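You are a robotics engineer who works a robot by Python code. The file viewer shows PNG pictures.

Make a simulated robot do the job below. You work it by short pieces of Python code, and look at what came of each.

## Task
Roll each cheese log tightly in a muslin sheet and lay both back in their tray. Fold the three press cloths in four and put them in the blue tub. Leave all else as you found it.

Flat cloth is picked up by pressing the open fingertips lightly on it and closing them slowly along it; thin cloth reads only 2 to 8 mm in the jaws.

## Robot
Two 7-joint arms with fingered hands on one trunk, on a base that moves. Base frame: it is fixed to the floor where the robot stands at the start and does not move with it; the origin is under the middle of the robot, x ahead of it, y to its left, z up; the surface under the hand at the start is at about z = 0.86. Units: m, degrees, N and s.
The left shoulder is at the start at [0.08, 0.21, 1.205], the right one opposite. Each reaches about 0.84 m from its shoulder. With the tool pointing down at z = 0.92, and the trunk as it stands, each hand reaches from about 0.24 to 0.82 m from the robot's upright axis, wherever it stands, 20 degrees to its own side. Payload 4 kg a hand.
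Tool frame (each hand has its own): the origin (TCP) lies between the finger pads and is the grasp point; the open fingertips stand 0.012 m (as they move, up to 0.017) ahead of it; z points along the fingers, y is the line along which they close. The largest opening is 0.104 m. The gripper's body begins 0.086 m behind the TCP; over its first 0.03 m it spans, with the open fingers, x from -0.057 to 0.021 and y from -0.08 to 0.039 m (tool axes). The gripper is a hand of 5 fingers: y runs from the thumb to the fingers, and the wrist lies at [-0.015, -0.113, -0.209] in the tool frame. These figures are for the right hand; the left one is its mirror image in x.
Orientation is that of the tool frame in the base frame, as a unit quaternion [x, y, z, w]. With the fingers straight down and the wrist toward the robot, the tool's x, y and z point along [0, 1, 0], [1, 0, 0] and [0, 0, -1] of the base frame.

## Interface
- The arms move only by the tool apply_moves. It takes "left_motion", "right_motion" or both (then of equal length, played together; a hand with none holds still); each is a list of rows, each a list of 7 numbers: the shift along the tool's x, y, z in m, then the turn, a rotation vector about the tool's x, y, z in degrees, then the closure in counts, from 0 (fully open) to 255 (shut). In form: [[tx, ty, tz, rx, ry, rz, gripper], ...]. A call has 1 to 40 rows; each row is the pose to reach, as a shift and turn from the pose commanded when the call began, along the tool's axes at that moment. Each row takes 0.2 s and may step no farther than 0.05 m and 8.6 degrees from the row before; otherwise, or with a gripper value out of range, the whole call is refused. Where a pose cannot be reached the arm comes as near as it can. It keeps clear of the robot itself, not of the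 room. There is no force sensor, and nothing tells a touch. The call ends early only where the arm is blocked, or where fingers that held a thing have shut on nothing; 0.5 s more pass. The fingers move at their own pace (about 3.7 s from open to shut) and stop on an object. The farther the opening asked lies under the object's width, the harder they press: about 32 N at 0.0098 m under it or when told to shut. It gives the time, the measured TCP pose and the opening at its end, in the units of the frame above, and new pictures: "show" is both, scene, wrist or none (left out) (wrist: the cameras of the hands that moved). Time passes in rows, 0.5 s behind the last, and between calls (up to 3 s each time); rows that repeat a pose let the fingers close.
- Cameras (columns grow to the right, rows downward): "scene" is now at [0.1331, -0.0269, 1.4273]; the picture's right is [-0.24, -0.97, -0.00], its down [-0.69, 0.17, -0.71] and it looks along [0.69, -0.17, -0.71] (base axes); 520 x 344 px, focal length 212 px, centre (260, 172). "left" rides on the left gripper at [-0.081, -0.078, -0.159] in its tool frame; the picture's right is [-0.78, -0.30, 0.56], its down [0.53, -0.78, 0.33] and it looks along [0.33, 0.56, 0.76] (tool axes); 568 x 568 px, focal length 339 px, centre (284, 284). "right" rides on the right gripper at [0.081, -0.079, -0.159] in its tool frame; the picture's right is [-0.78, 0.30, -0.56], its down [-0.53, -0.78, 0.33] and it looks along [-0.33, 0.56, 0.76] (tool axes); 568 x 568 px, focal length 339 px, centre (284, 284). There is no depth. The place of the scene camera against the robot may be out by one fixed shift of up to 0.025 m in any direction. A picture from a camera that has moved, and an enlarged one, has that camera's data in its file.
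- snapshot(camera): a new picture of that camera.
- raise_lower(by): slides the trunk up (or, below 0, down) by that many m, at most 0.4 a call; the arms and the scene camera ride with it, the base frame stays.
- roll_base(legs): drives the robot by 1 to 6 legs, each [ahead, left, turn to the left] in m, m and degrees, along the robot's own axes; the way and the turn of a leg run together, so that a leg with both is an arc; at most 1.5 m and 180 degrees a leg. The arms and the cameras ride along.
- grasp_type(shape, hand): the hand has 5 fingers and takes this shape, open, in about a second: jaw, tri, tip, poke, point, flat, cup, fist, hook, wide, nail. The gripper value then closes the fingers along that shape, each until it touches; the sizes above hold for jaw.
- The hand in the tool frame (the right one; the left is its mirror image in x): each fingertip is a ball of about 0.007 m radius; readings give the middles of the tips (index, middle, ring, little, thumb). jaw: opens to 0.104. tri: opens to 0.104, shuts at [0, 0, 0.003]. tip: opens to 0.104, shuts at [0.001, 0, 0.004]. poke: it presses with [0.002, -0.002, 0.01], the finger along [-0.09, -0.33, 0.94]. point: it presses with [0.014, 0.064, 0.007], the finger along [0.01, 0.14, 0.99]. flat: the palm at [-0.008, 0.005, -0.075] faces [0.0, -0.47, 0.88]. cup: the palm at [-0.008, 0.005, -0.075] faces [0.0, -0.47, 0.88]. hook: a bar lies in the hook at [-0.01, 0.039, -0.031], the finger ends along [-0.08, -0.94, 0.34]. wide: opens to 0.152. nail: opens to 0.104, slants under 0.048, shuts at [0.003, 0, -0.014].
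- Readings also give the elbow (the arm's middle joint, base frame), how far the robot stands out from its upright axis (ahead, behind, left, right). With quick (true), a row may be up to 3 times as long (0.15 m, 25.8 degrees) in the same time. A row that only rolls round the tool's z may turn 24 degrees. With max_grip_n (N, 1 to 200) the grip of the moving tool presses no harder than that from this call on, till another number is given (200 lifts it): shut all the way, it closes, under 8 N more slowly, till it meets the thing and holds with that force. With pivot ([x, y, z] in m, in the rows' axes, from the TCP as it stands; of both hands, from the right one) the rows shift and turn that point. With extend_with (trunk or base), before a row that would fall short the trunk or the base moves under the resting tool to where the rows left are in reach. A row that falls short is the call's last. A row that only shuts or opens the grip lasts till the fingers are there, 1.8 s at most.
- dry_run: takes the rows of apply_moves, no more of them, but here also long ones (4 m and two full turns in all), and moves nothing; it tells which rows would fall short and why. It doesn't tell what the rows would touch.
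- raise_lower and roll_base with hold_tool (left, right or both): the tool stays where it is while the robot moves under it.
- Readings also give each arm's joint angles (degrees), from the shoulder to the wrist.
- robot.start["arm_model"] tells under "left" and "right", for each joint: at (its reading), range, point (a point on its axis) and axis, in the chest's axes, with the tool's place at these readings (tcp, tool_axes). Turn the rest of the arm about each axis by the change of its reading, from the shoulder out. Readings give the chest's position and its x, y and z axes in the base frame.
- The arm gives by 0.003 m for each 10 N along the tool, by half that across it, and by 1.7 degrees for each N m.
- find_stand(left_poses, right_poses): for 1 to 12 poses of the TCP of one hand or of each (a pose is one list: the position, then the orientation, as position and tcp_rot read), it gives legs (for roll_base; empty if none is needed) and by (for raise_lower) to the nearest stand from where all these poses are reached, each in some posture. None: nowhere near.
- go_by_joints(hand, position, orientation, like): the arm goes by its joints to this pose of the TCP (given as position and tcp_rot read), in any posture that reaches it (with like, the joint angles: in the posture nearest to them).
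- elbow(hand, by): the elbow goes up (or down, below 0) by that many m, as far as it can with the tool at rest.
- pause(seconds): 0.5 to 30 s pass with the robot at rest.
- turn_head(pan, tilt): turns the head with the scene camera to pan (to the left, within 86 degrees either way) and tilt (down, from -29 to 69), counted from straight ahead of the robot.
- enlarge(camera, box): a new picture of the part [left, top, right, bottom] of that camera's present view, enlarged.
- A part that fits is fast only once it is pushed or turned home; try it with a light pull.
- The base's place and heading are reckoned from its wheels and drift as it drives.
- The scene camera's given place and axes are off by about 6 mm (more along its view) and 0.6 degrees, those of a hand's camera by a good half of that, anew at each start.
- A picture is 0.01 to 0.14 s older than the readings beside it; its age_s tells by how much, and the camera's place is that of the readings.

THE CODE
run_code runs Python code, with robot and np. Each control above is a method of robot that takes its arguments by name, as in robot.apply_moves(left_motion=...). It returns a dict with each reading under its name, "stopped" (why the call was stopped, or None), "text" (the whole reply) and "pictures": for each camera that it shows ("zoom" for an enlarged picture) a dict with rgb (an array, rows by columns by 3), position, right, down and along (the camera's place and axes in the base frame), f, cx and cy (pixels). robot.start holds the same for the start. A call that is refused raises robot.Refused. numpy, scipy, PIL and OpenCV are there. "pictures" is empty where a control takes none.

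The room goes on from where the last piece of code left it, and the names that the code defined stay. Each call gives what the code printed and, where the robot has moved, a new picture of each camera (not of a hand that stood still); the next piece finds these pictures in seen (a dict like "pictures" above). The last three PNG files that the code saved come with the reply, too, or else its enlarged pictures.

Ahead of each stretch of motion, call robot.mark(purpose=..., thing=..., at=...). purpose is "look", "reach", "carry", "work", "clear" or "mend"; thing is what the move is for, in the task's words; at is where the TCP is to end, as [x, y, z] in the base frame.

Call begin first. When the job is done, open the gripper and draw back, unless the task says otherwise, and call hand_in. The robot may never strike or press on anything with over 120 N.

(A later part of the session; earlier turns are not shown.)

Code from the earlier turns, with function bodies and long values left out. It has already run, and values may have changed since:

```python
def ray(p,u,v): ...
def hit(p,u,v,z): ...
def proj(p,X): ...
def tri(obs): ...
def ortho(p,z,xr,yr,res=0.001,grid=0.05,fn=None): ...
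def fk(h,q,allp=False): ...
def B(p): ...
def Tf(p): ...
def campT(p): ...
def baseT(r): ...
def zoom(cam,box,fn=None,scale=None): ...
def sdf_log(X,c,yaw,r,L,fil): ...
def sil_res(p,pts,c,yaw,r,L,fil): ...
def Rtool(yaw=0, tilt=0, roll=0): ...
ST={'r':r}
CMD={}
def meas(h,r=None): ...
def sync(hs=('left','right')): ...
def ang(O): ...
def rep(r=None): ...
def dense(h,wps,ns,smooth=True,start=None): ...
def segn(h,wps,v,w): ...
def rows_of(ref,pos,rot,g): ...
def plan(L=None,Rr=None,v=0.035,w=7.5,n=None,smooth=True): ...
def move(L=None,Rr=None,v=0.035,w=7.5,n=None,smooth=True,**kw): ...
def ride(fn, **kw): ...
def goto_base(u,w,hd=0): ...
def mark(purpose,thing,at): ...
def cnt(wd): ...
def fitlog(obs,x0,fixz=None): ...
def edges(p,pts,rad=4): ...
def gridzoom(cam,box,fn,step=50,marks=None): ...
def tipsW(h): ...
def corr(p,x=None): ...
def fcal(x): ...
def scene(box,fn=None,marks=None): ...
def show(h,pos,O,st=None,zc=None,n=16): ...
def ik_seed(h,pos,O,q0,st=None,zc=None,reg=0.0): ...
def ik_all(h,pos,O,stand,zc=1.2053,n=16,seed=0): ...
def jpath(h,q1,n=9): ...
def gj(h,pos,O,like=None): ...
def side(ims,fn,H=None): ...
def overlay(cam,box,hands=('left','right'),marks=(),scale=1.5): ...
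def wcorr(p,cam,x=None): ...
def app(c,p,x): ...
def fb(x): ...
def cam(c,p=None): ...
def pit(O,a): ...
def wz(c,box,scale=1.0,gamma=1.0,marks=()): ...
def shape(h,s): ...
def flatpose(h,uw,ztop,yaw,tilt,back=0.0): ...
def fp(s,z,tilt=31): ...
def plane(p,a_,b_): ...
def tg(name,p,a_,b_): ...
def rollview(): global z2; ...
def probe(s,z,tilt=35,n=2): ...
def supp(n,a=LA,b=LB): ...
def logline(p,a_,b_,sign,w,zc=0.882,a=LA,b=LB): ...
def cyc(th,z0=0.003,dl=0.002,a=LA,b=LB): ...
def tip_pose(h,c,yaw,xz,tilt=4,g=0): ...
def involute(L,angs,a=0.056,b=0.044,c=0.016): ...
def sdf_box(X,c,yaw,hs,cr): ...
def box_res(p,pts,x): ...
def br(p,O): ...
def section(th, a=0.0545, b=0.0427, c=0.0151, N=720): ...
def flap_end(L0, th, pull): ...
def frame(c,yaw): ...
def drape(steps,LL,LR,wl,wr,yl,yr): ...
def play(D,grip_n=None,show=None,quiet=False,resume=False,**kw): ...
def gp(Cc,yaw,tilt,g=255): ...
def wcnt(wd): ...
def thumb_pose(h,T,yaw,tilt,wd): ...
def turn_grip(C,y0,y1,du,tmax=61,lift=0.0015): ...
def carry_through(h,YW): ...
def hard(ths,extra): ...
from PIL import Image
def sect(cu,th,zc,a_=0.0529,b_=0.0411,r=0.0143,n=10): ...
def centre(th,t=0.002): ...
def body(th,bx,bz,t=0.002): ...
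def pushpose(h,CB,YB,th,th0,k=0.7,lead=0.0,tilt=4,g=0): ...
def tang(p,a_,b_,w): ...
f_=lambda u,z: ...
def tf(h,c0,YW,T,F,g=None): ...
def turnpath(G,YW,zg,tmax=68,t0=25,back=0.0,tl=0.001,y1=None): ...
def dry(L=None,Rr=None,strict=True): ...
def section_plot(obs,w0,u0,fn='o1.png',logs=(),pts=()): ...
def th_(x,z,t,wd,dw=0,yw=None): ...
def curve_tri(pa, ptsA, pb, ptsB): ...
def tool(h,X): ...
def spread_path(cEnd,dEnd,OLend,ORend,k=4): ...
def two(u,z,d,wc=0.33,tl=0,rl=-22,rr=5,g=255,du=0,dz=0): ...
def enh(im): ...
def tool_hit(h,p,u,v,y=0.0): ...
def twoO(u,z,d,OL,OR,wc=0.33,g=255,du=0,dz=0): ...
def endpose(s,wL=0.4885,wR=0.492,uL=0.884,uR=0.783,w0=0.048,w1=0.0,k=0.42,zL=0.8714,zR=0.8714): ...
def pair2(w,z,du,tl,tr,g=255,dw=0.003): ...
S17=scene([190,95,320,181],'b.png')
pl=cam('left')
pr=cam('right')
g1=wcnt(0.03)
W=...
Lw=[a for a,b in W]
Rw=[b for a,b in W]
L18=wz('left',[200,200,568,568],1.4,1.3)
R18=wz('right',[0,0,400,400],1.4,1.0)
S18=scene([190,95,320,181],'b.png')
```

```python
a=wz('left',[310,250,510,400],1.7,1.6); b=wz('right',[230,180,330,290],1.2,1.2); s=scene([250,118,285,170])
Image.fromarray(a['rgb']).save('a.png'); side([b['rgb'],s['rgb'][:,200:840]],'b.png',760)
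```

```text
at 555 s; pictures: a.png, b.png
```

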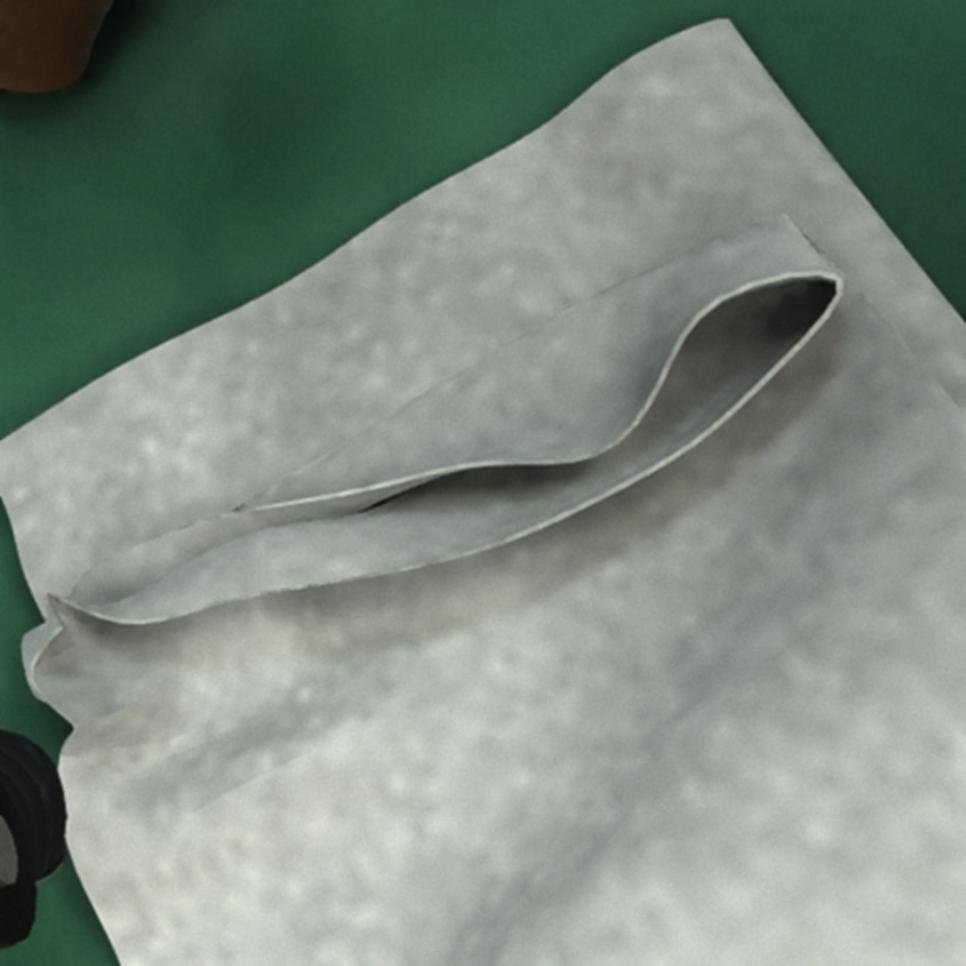

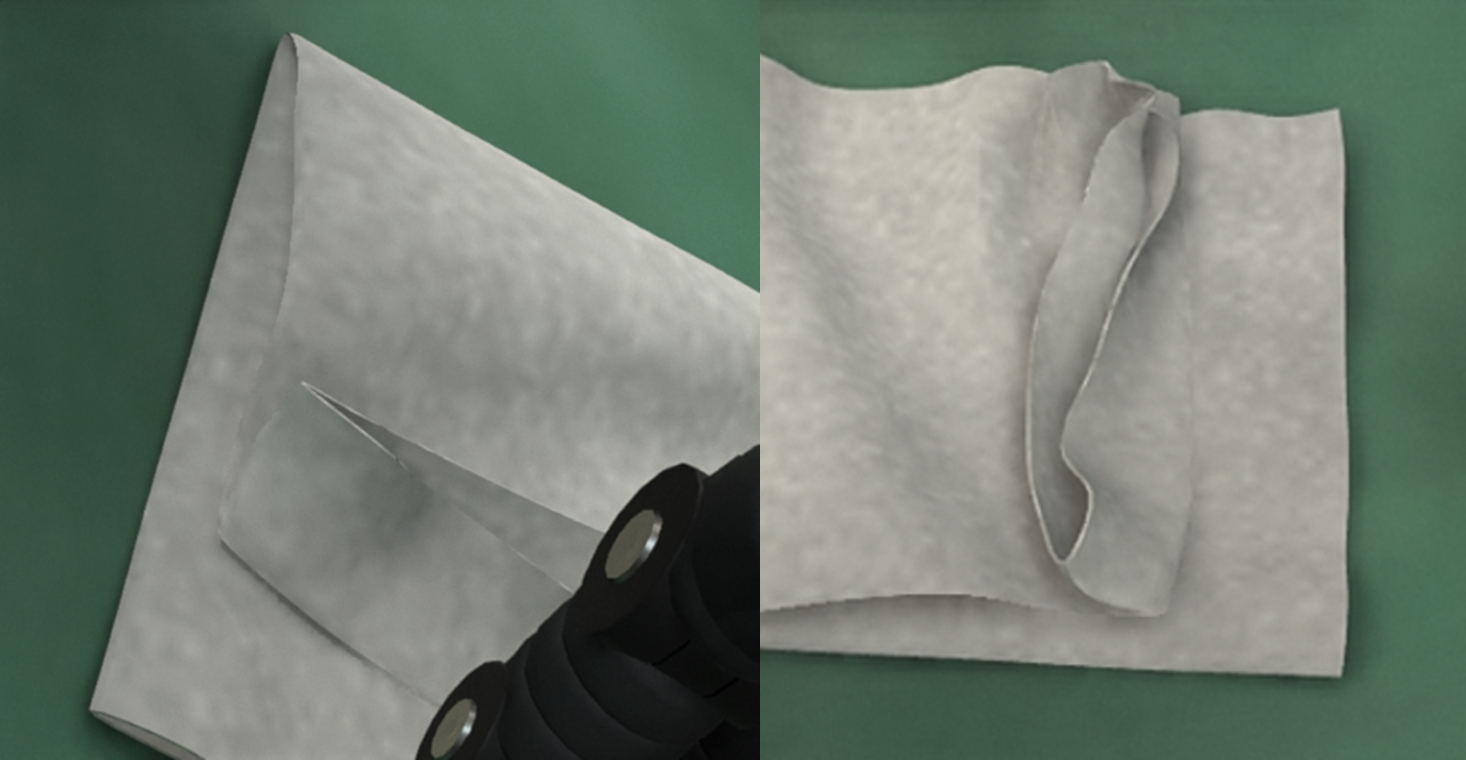

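```python
k=b['rgb'].shape[0]/760; print(b['rgb'].shape)
print('inner'); curve_tri(b,[(303*k,382*k),(370*k,420*k),(450*k,460*k),(530*k,498*k),(600*k,530*k)],a,[(840,285),(830,320),(760,390),(680,455),(580,510),(480,550),(400,570),(300,588),(200,608),(130,623)])
print('outer'); curve_tri(b,[(350*k,420*k),(400*k,462*k),(490*k,530*k),(565*k,588*k)],a,[(838,282),(790,273),(740,287),(690,325),(660,385),(620,440),(580,461),(480,465),(350,490),(240,510)])
print('root'); curve_tri(b,[(220*k,540*k),(320*k,622*k),(430*k,700*k)],a,[(783,215),(700,248),(570,305),(450,380),(330,455),(240,505)])
k2=688/760
print('flap near edge'); curve_tri(s,[((x-760)*k2+200,y*k2) for x,y in [(850,600),(940,594),(1020,602),(1100,612)]],b,[(x*k,y*k) for x,y in [(297,45),(296,150),(290,270),(275,340),(255,410),(235,480),(220,535)]])
```

```text
(682, 682, 3)
inner
(271.90263157894736, 342.7947368421053) [0.7595 0.2544 0.881 ] err 0.6 [836. 298.]
(332.0263157894737, 376.89473684210526) [0.7743 0.2587 0.8765] err 0.7 [757. 393.]
(403.8157894736842, 412.7894736842105) [0.7905 0.2609 0.8752] err 0.9 [656. 468.]
(475.60526315789474, 446.88947368421054) [0.8055 0.2611 0.8765] err 0.4 [557. 519.]
(538.421052631579, 475.60526315789474) [0.8182 0.2603 0.8789] err 1.1 [470. 552.]
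outer
(314.07894736842104, 376.89473684210526) [0.7664 0.2487 0.8849] err 0.5 [755. 283.]
(358.94736842105266, 414.5842105263158) [0.7777 0.249  0.8819] err 0.5 [684. 337.]
(439.7105263157895, 475.60526315789474) [0.8004 0.2532 0.8739] err 0.5 [567. 462.]
(507.0131578947369, 527.6526315789474) [0.8141 0.2473 0.8769] err 1.1 [457. 469.]
root
(197.42105263157896, 484.57894736842104) [0.7585 0.2323 0.8661] err 0.4 [771. 220.]
(287.1578947368421, 558.1631578947369) [0.7782 0.2283 0.8646] err 0.7 [636. 276.]
(385.86842105263156, 628.1578947368421) [0.8009 0.2261 0.8625] err 0.6 [502. 348.]
flap near edge
(281.4736842105263, 543.1578947368421) [0.7639 0.2969 0.859 ] err 0.3 [260. 240.]
(362.9473684210526, 537.7263157894737) [0.7598 0.2781 0.8679] err 0.3 [252. 279.]
(435.36842105263156, 544.9684210526316) [0.761  0.2619 0.8636] err 0.3 [230. 363.]
(507.7894736842105, 554.021052631579) [0.7622 0.2454 0.8582] err 0.3 [205. 454.]
at 555 s; pictures: none, as the robot has not moved
```

```python
def TP(w,z,tilt,wd,u=0.772,yaw=-90): return thumb_pose('left',[u,w,z],yaw,tilt,wd)
Lw=[TP(0.286,0.90,0,0.05),TP(0.282,0.8745,-2,0.05),TP(0.240,0.8745,-3,0.009)]
dry(Lw)
mark('mend','white press cloth (hem turned back)',Lw[-1][0])
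move(Lw,n=[6,3,9],grip_n=5,smooth=False)
L19=wz('left',[230,250,450,470],1.3,1.3); S19=scene([230,118,300,170]); side([L19['rgb'],S19['rgb']],'a.png',688)
```

```text
every row is in reach
t=559.5 stopped: None base [0.3012 0.2609 1.    ] chest z 1.206
  left [0.772  0.2287 0.8774] ytr [-89.9  -3.1  -0.2] err mm [0.  0.3 0.5] w 0.0141 elbow [0.59 0.54 1.  ] q [ 13  50 -57  77  65 -80 -45]
  right [0.7393 0.0997 0.97  ] ytr [80.1  3.9 -0. ] err mm [-0.7 -0.3  0. ] w 0.0294 elbow [ 0.5  -0.2   1.09] q [ 62  68 -78 100  99 -76 -47]
at 560 s; pictures: scene, left, a.png
```

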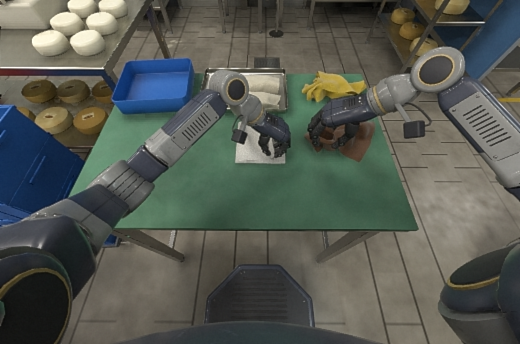

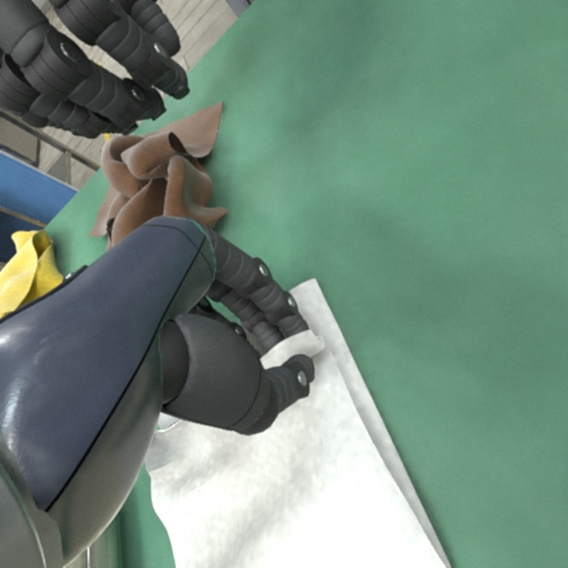

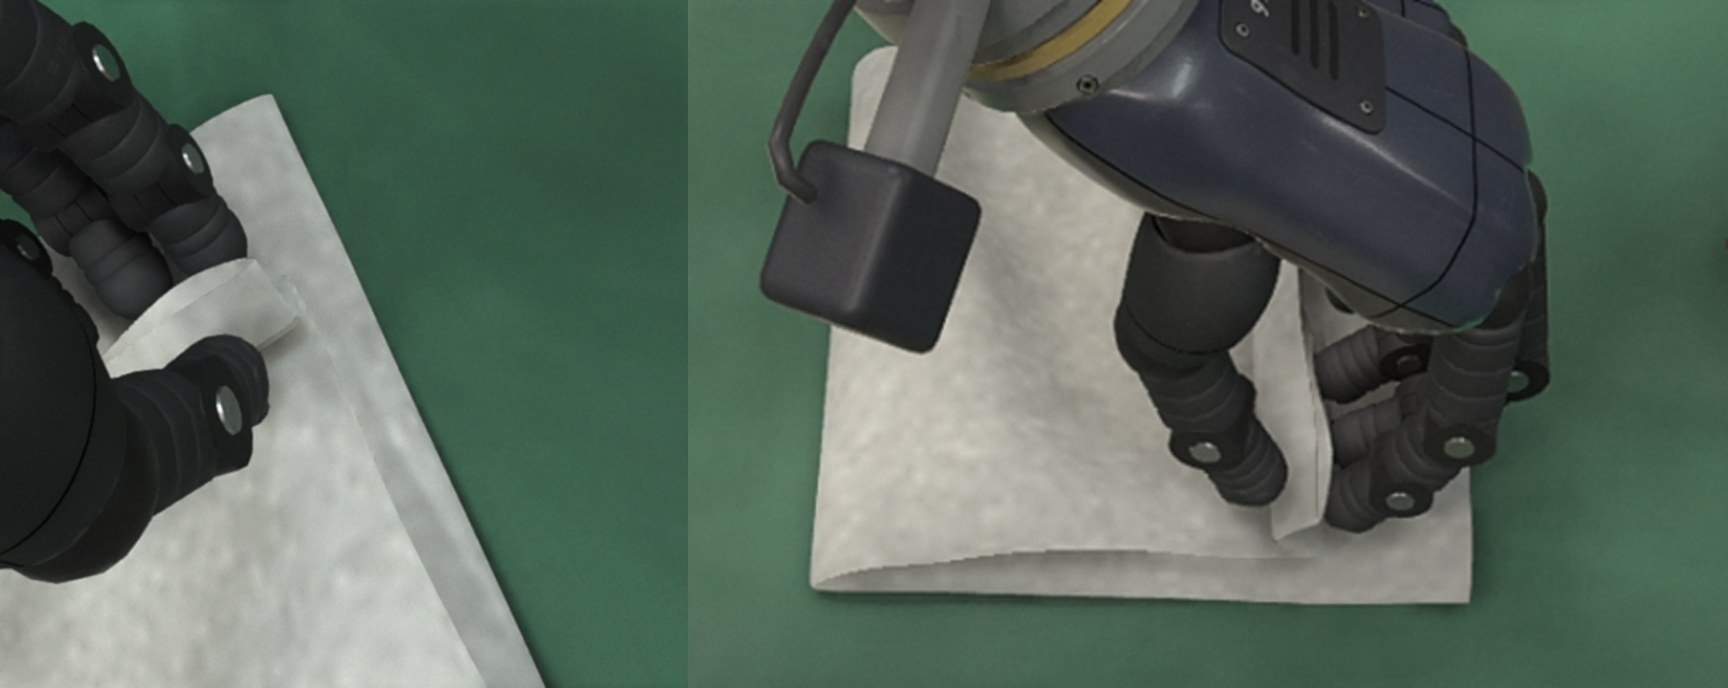

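```python
Lw=[TP(0.234,0.8745,2,0.028),TP(0.222,0.8725,5,0.042),TP(0.216,0.8705,6,0.046)]
move(Lw,n=[5,4,2],smooth=False)
L19=wz('left',[200,250,470,520],1.3,1.3); S19=scene([230,118,300,170]); side([L19['rgb'],S19['rgb']],'a.png',688)
```

```text
t=562.6 stopped: None base [0.3012 0.2609 1.    ] chest z 1.206
  left [0.7723 0.1867 0.8772] ytr [-89.9   5.7  -0.2] err mm [0.3 0.2 0.6] w 0.0445 elbow [0.58 0.53 0.99] q [ 10  47 -55  74  69 -73 -48]
  right [0.7394 0.0996 0.97  ] ytr [80.1  3.9 -0. ] err mm [-0.6 -0.4  0. ] w 0.0294 elbow [ 0.5  -0.2   1.09] q [ 62  68 -78 100  99 -76 -47]
at 563 s; pictures: scene, left, a.png
```

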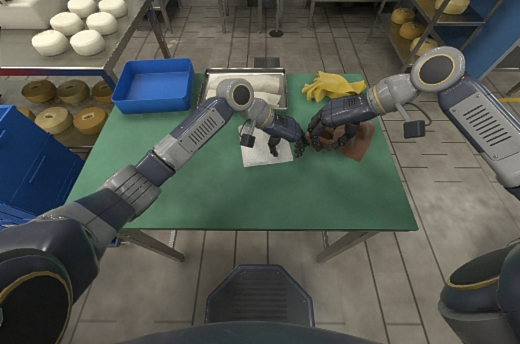

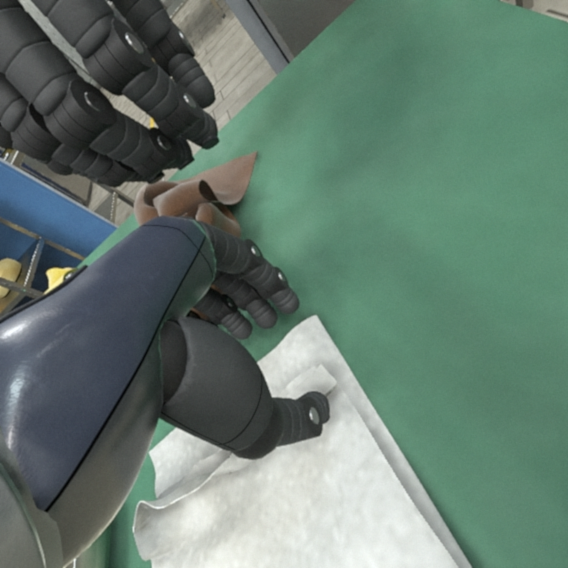

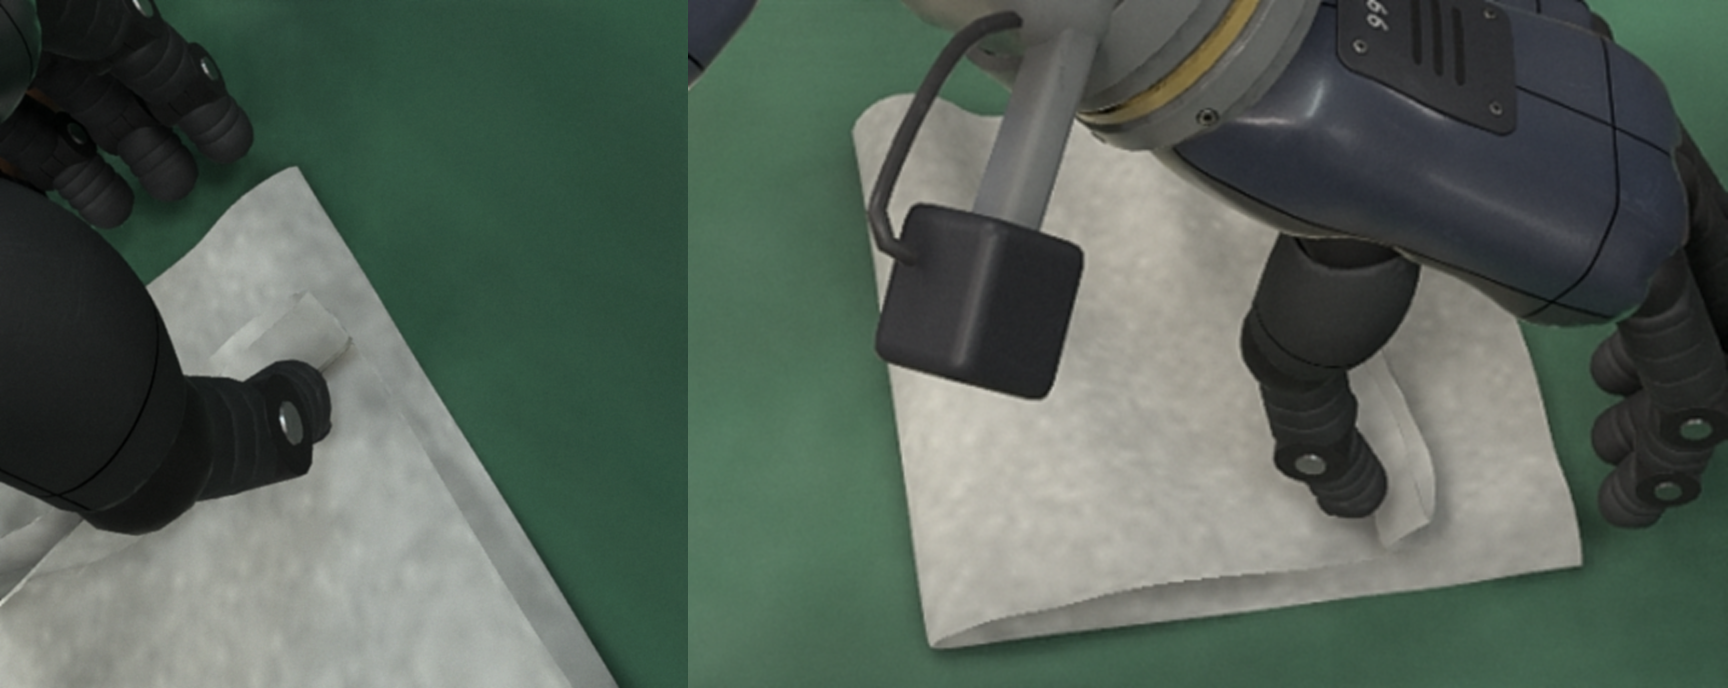

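```python
A=hit(S19,930-688,647,0.864); Bq=hit(S19,1582-688,565,0.866); print(A,Bq,np.degrees(np.arctan2(*(Bq-A)[[1,0]])))
k=L19['rgb'].shape[0]/688
print('Z bulge',tri([(S19,1390-688,549),(L19,352*k,340*k)]),'tip',tri([(S19,1430-688,522),(L19,305*k,292*k)]))
L20=wz('left',[100,400,300,568],1.6,1.3); Image.fromarray(L20['rgb']).save('a.png')
pl=cam('left')
for uv in [(225,458),(190,492),(160,506),(137,502)]: print(uv,hit(pl,*uv,0.879))
print('far right corner',hit(pl,148,452,0.863))
```

```text
[0.7324 0.3112 0.864 ] [0.7548 0.1666 0.866 ] -81.20639961876877
Z bulge (array([0.7598, 0.2093, 0.8633]), [array([-0.9,  1.3]), array([-1.8, -0.6])]) tip (array([0.7611, 0.2007, 0.8737]), [array([ 0.9, -1.7]), array([2.2, 0.5])])
(225, 458) [0.8277 0.2236 0.879 ]
(190, 492) [0.855  0.2316 0.879 ]
(160, 506) [0.8793 0.2315 0.879 ]
(137, 502) [0.8998 0.2239 0.879 ]
far right corner [0.9115 0.1907 0.863 ]
at 563 s; pictures: a.png
```

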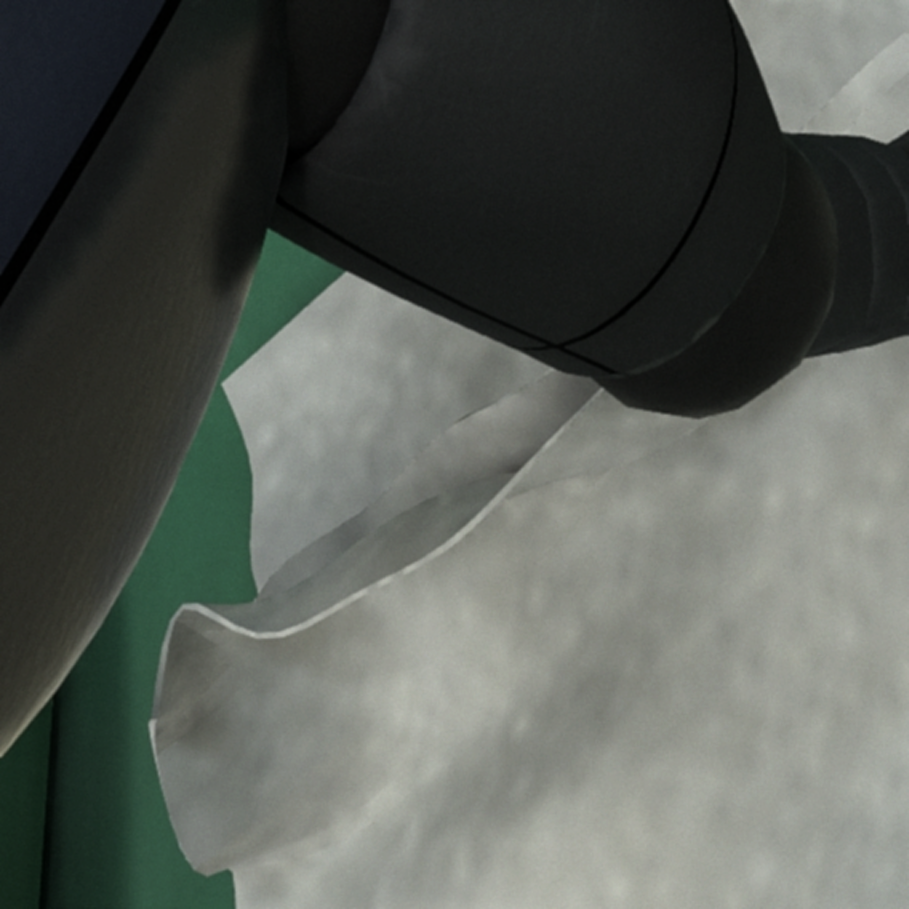

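```python
def TP(w,z,tilt,wd,u=0.772,yaw=-82): return thumb_pose('left',[u,w,z],yaw,tilt,wd)
Lw=[TP(0.224,0.892,9,0.035,yaw=-86),TP(0.229,0.892,12,0.007),TP(0.229,0.8700,12,0.007),TP(0.229,0.8700,5.5,0.022),TP(0.229,0.8700,3,0.045)]
dry(Lw)
move(Lw,n=[2,6,3,4,5],smooth=False)
L19=wz('left',[120,250,440,568],1.3,1.3); S19=scene([230,118,300,170]); side([L19['rgb'],S19['rgb']],'a.png',688); print(np.round(tipsW('left'),4))
```

```text
every row is in reach
t=567.1 stopped: None base [0.3012 0.2609 1.    ] chest z 1.206
  left [0.776  0.2006 0.8756] ytr [-82.    3.    0.3] err mm [-0.1  0.6  1.1] w 0.0474 elbow [0.57 0.54 0.99] q [ 13  46 -57  79  62 -72 -38]
  right [0.7393 0.0997 0.9701] ytr [80.1  3.9 -0. ] err mm [-0.7 -0.3  0.1] w 0.0294 elbow [ 0.5  -0.2   1.09] q [ 62  68 -78 100  99 -76 -47]
[[0.774  0.1707 0.8726]
 [0.7909 0.1731 0.8728]
 [0.8069 0.1747 0.8772]
 [0.8223 0.1761 0.8891]
 [0.7721 0.2345 0.8708]]
at 567 s; pictures: scene, left, a.png
```

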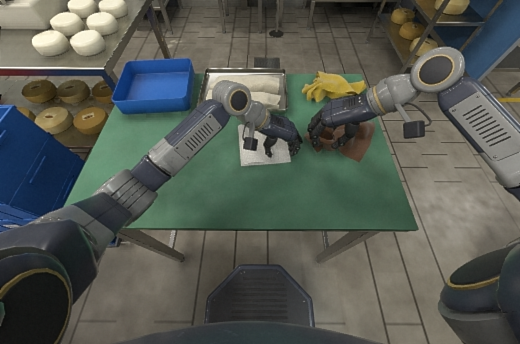

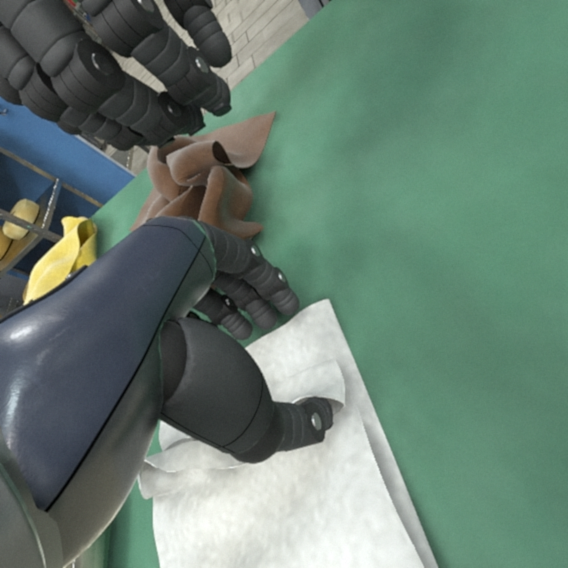

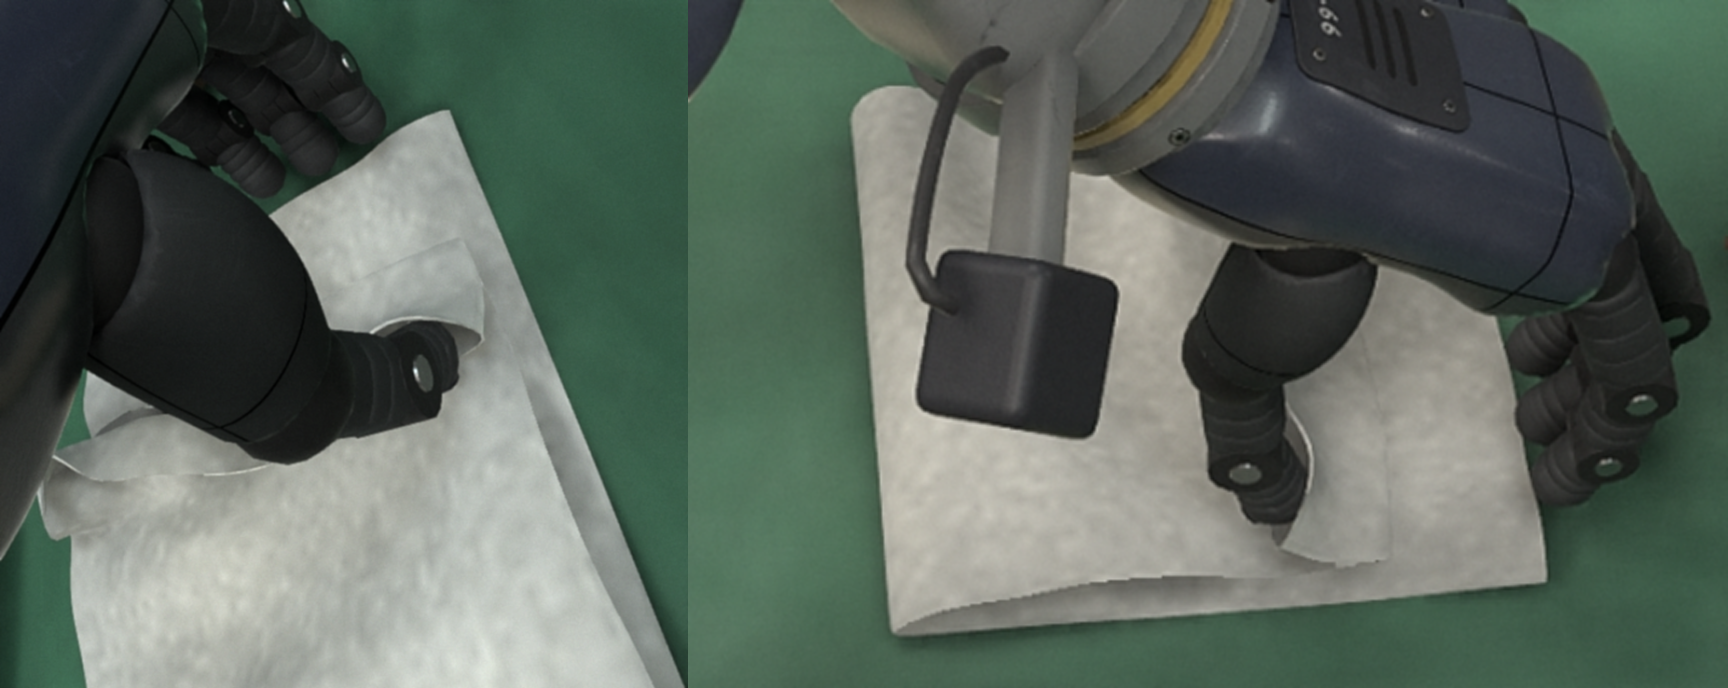

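```python
NF=hit(S19,893-688,633,0.864); FF=hit(S19,852-688,122,0.875); NR=hit(S19,1546-688,580,0.866); print(NF,FF,NR)
print('root',hit(S19,1390-688,558,0.865),hit(S19,1383-688,420,0.865),hit(S19,1360-688,330,0.865),'tip',hit(S19,1278-688,542,0.88))
YL=-84
Lw=[thumb_pose('left',[0.774,0.245,0.888],-83,5,0.045),thumb_pose('left',[0.80,0.31,0.915],YL,8,0.045),thumb_pose('left',[0.826,0.345,0.905],YL,8,0.045)]
Rw=[(np.array([0.745,0.115,0.968]),Rtool(82,4,0),wcnt(0.03)),(np.array([0.765,0.16,0.95]),Rtool(90,4,0),wcnt(0.03)),(np.array([0.775,0.19,0.925]),Rtool(95,5,0),wcnt(0.03))]
dry(Lw,Rw)
mark('reach','white press cloth (folded)',Lw[-1][0])
move(Lw,Rw,n=[2,3,3])
L21=wz('left',[180,200,548,568],1.4,1.5); R21=wz('right',[130,180,450,500],1.4,1.2); side([L21['rgb'],R21['rgb']],'a.png'); S21=scene([215,105,315,175],'b.png')
```

```text
[0.7361 0.3197 0.864 ] [0.8743 0.3369 0.875 ] [0.7509 0.1748 0.866 ]
root [0.7569 0.2093 0.865 ] [0.7949 0.2098 0.865 ] [0.8208 0.2145 0.865 ] tip [0.7509 0.2351 0.88  ]
every row is in reach
t=569.9 stopped: None base [0.3012 0.2609 1.    ] chest z 1.206
  left [0.8293 0.3165 0.9118] ytr [-84.1   7.8   0.2] err mm [ 0.3  0.1 -0.3] w 0.0445 elbow [0.57 0.58 1.  ] q [ 24  50 -48  72  75 -83 -58]
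  right [0.7746 0.1901 0.9244] ytr [95.1  5.2 -0.1] err mm [-0.4  0.1 -0.6] w 0.0294 elbow [ 0.58 -0.14  1.08] q [ 41  65 -79  83  99 -74 -59]
at 570 s; pictures: scene, right, left, a.png, b.png
```

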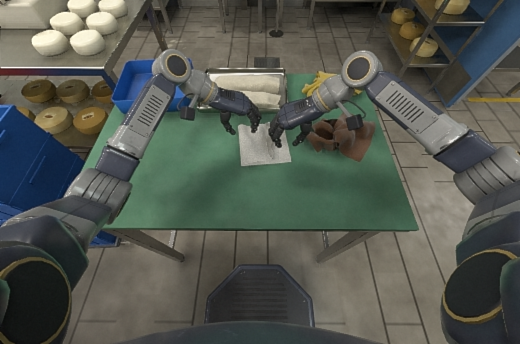

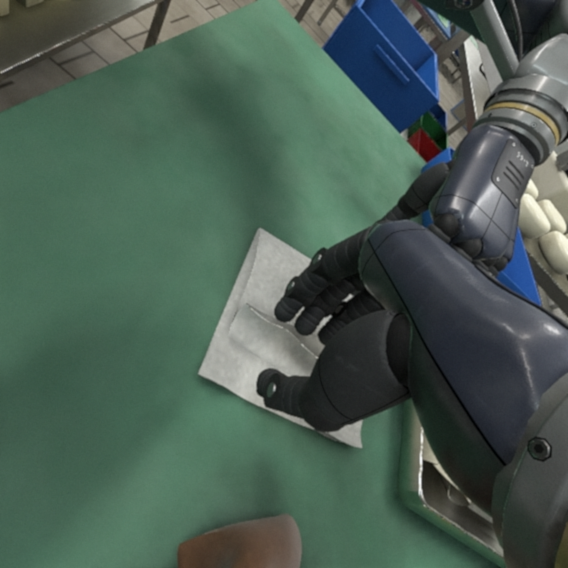

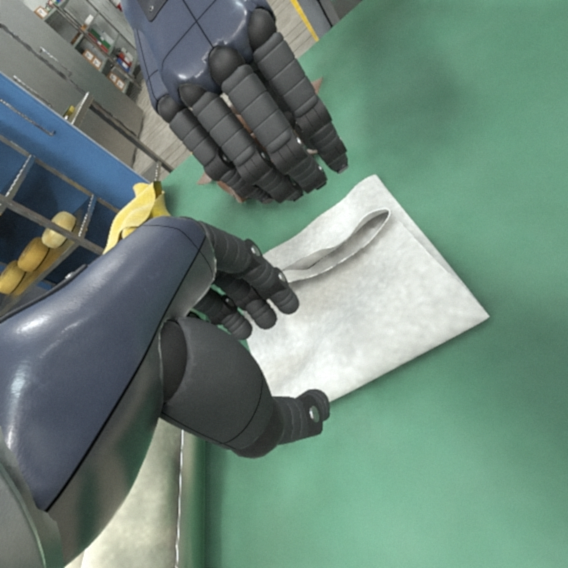

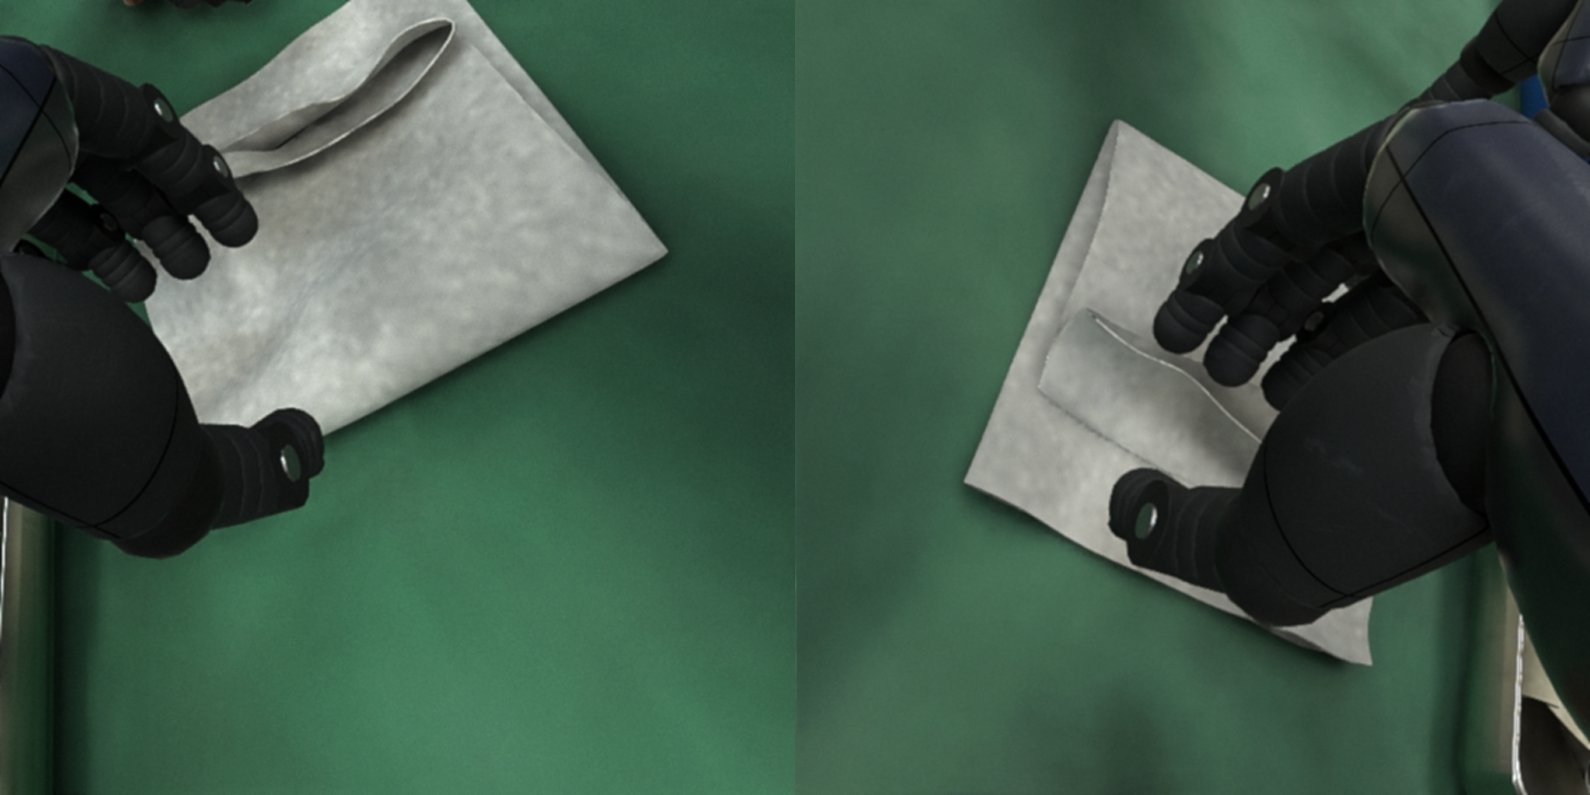

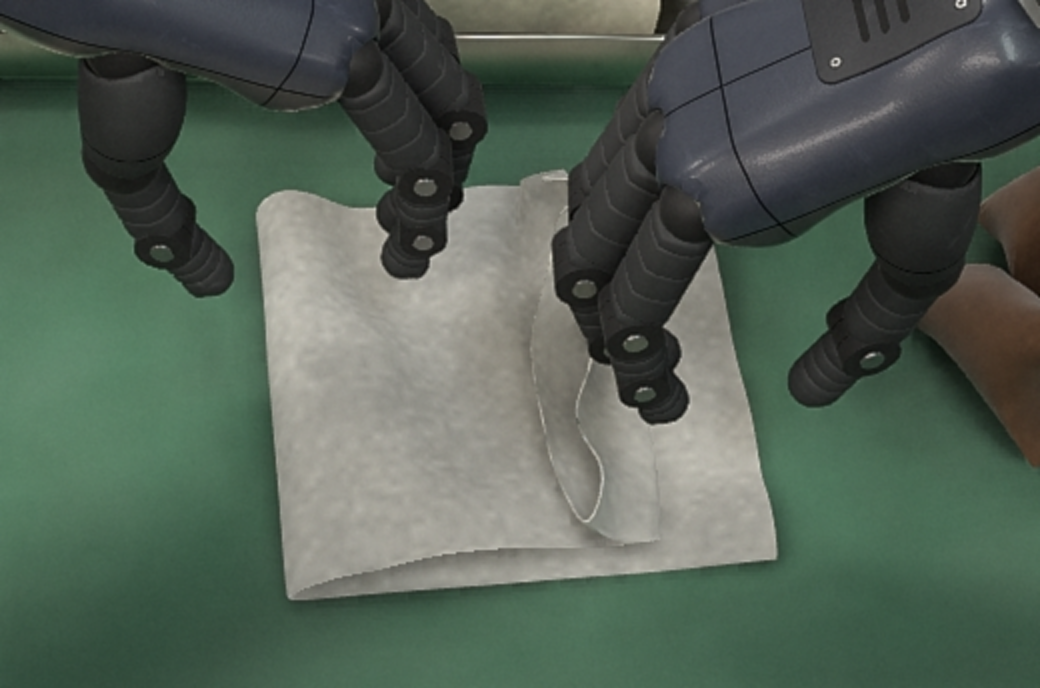

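```python
def fp(wT,wd,tilt,u=0.822,zT=0.868): return thumb_pose('left',[u,wT,zT],YL,tilt,wd)
Lw=[fp(0.344,0.040,4,zT=0.885),fp(0.343,0.040,3.5),fp(0.328,0.016,4.5)]
dry(Lw)
move(Lw,n=[2,2,7],grip_n=8,smooth=False)
L22=wz('left',[220,250,500,500],1.4,1.3); S22=scene([215,110,295,170]); side([L22['rgb'],S22['rgb']],'a.png',688); print(np.round(tipsW('left'),4))
```

```text
every row is in reach
t=572.6 stopped: None base [0.3012 0.2609 1.    ] chest z 1.206
  left [0.8237 0.3136 0.8718] ytr [-84.    4.2  -0.2] err mm [ 0.2  0.2 -0.4] w 0.0199 elbow [0.56 0.58 1.  ] q [ 24  48 -52  71  72 -80 -59]
  right [0.7746 0.1901 0.9246] ytr [95.1  5.2 -0.1] err mm [-0.4  0.1 -0.4] w 0.0294 elbow [ 0.58 -0.14  1.08] q [ 41  65 -79  83  99 -74 -59]
[[0.8189 0.2993 0.8694]
 [0.8362 0.2988 0.8701]
 [0.8528 0.302  0.8718]
 [0.8671 0.3043 0.8851]
 [0.8221 0.3241 0.8701]]
at 573 s; pictures: scene, left, a.png
```

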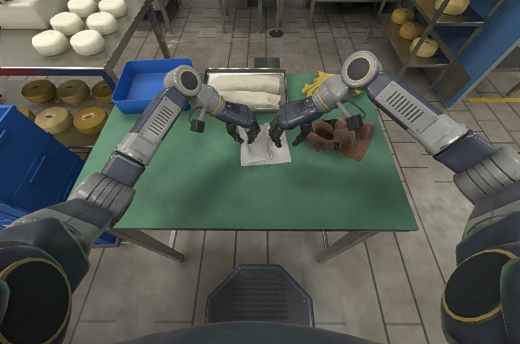

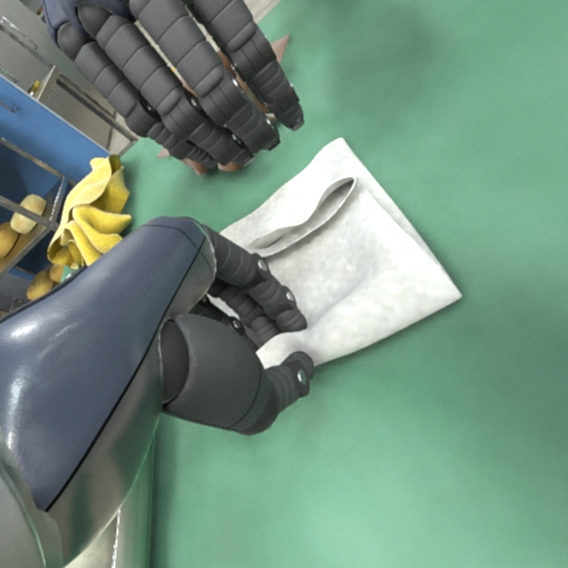

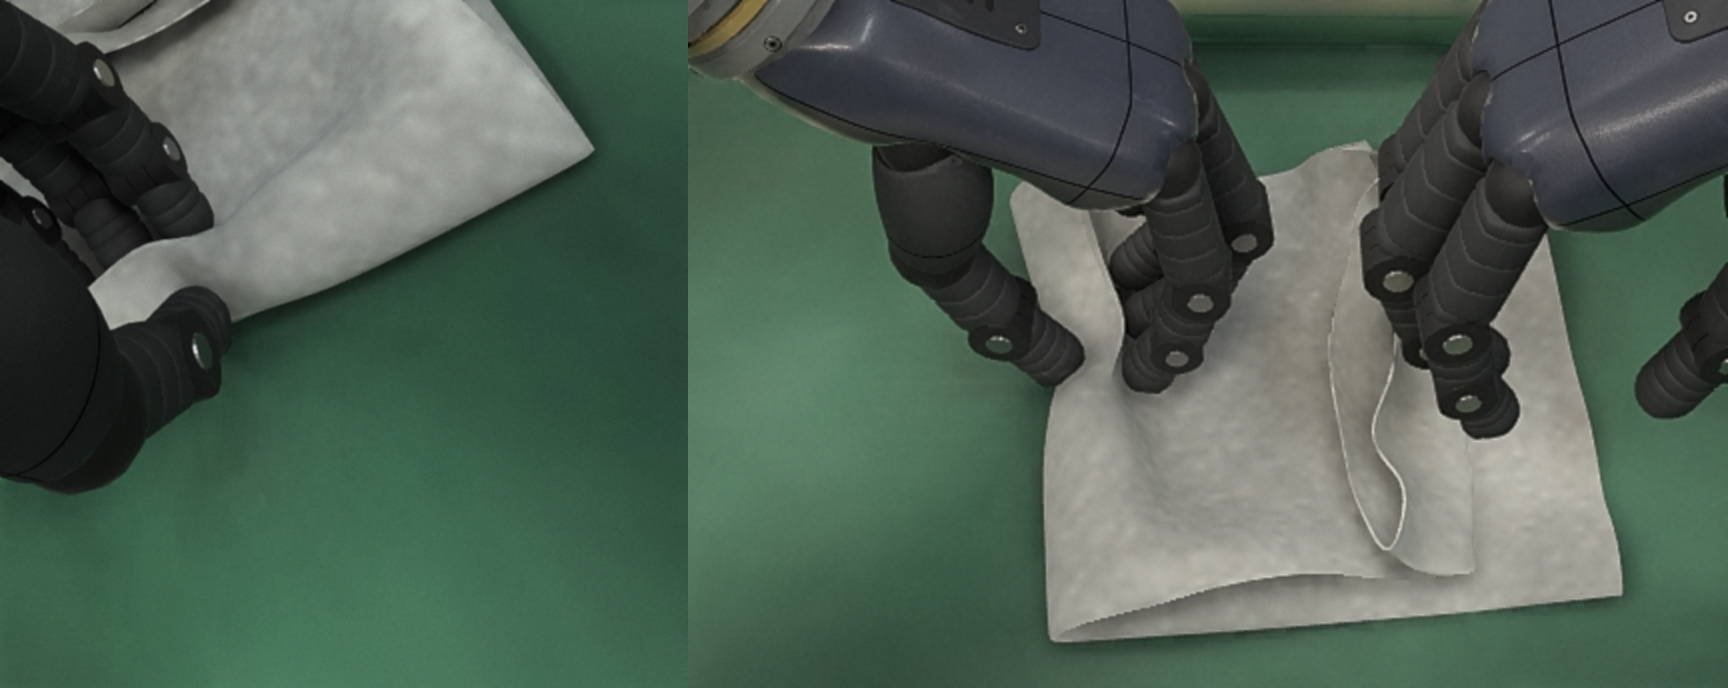

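```python
pL=CMD['left'][0]+[0,-0.002,0]
move([(pL,Rtool(YL,4.5),255)],n=[6],grip_n=8,smooth=False,quiet=True)
print(ST['r']['left_width'])
def finger_pose(h,F,yaw,tilt,wd,roll=0):
    O=Rtool(yaw,tilt,roll); sx=-1 if h=='left' else 1
    return (np.array(F)-O@[sx*0.006,wd/2+0.007,0.004],O,wcnt(wd))
Lw=[(pL+[0,0.004,0.006],Rtool(YL,20),255),(pL+[0,0.006,0.008],Rtool(YL,22),255)]
Rw=[finger_pose('right',[0.764,0.252,0.905],95,-8,0.04),finger_pose('right',[0.764,0.256,0.8735],95,-8,0.04)]
dry(Lw,Rw)
mark('mend','white press cloth (hem turned back)',Rw[-1][0])
move(Lw,Rw,n=[4,3],grip_n=14)
S23=scene([215,110,295,170]); L23=wz('left',[240,170,500,430],1.4,1.3); side([L23['rgb'],S23['rgb']],'a.png',688); print(np.round(tipsW('right'),4))
```

```text
0.008
every row is in reach
t=577.8 stopped: None base [0.3012 0.2609 1.    ] chest z 1.205
  left [0.8234 0.318  0.88  ] ytr [-83.9  22.   -0.2] err mm [-0.1  0.6 -0.2] w 0.0048 elbow [0.53 0.57 0.97] q [ 28  41 -45  68  84 -79 -72]
  right [0.7722 0.2305 0.8807] ytr [95.1 -8.2  0.1] err mm [-0.   0.  -0.5] w 0.0388 elbow [ 0.62 -0.1   1.09] q [ 29  69 -86  81  89 -70 -47]
[[0.7642 0.2551 0.873 ]
 [0.7812 0.2568 0.8726]
 [0.7972 0.2598 0.8755]
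 [0.811  0.2642 0.8878]
 [0.775  0.2039 0.8818]]
at 578 s; pictures: scene, right, left, a.png
```

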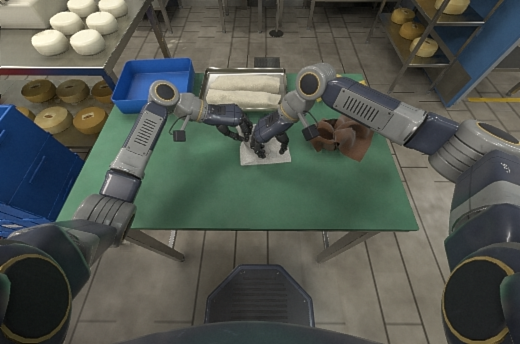

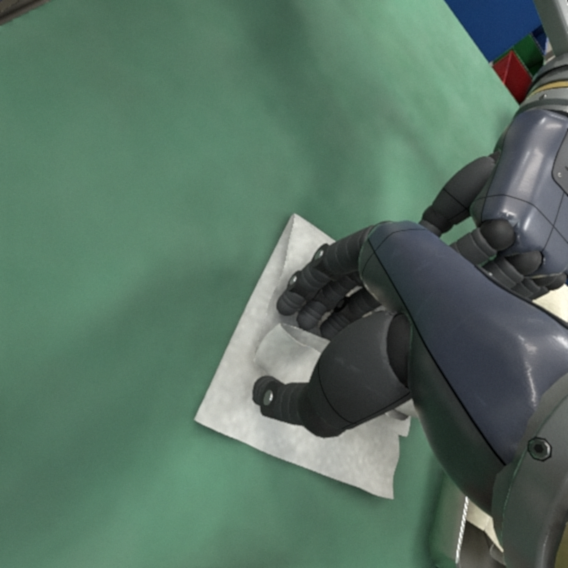

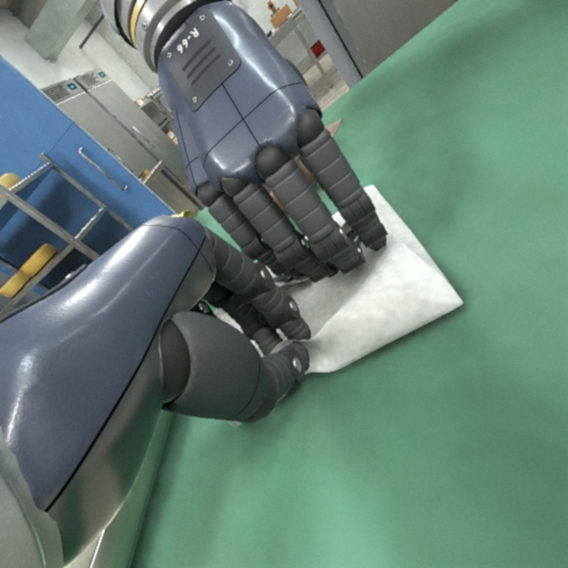

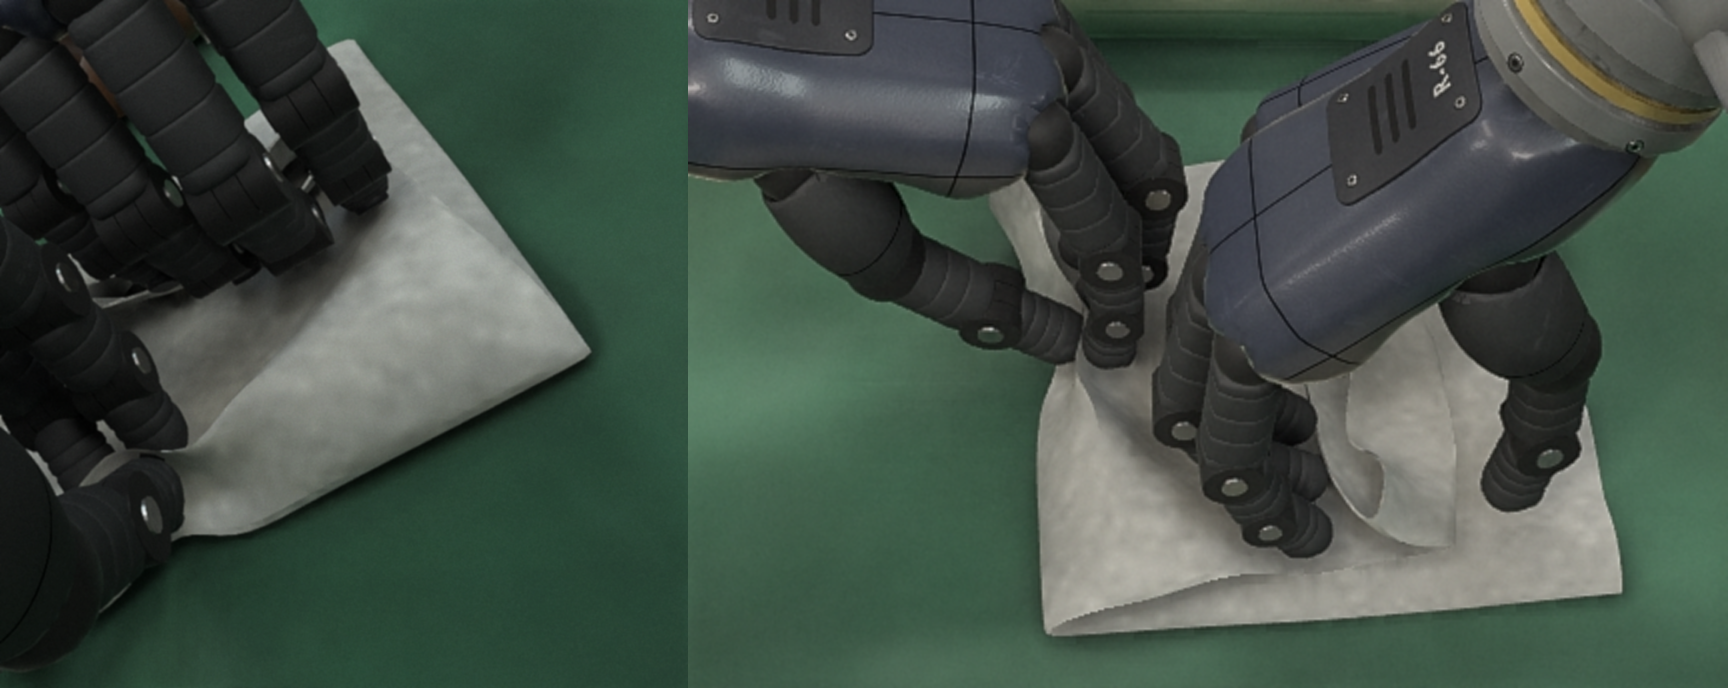

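```python
Rw=[finger_pose('right',[0.768,0.235,0.8722],95,-10,0.04),finger_pose('right',[0.771,0.205,0.8718],95,-10,0.04)]
move(Rr=Rw,n=[4,6],smooth=False)
S23=scene([215,110,295,170]); R23=wz('right',[150,220,410,480],1.4,1.2); side([R23['rgb'],S23['rgb']],'a.png',688); print(np.round(tipsW('right'),4))
```

```text
t=580.0 stopped: None base [0.3012 0.2609 1.    ] chest z 1.206
  left [0.8233 0.3176 0.8805] ytr [-83.9  22.   -0.1] err mm [-0.2  0.3  0.3] w 0.0048 elbow [0.53 0.57 0.97] q [ 28  41 -45  68  84 -79 -73]
  right [0.7784 0.1797 0.8803] ytr [95.1 -9.8  0.2] err mm [-0.8 -0.  -0.1] w 0.0389 elbow [ 0.6  -0.12  1.1 ] q [ 35  69 -86  81  90 -73 -52]
[[0.7697 0.2058 0.8717]
 [0.7872 0.2062 0.8719]
 [0.8036 0.208  0.8744]
 [0.8172 0.2137 0.8865]
 [0.7812 0.1532 0.8822]]
at 580 s; pictures: scene, right, a.png
```

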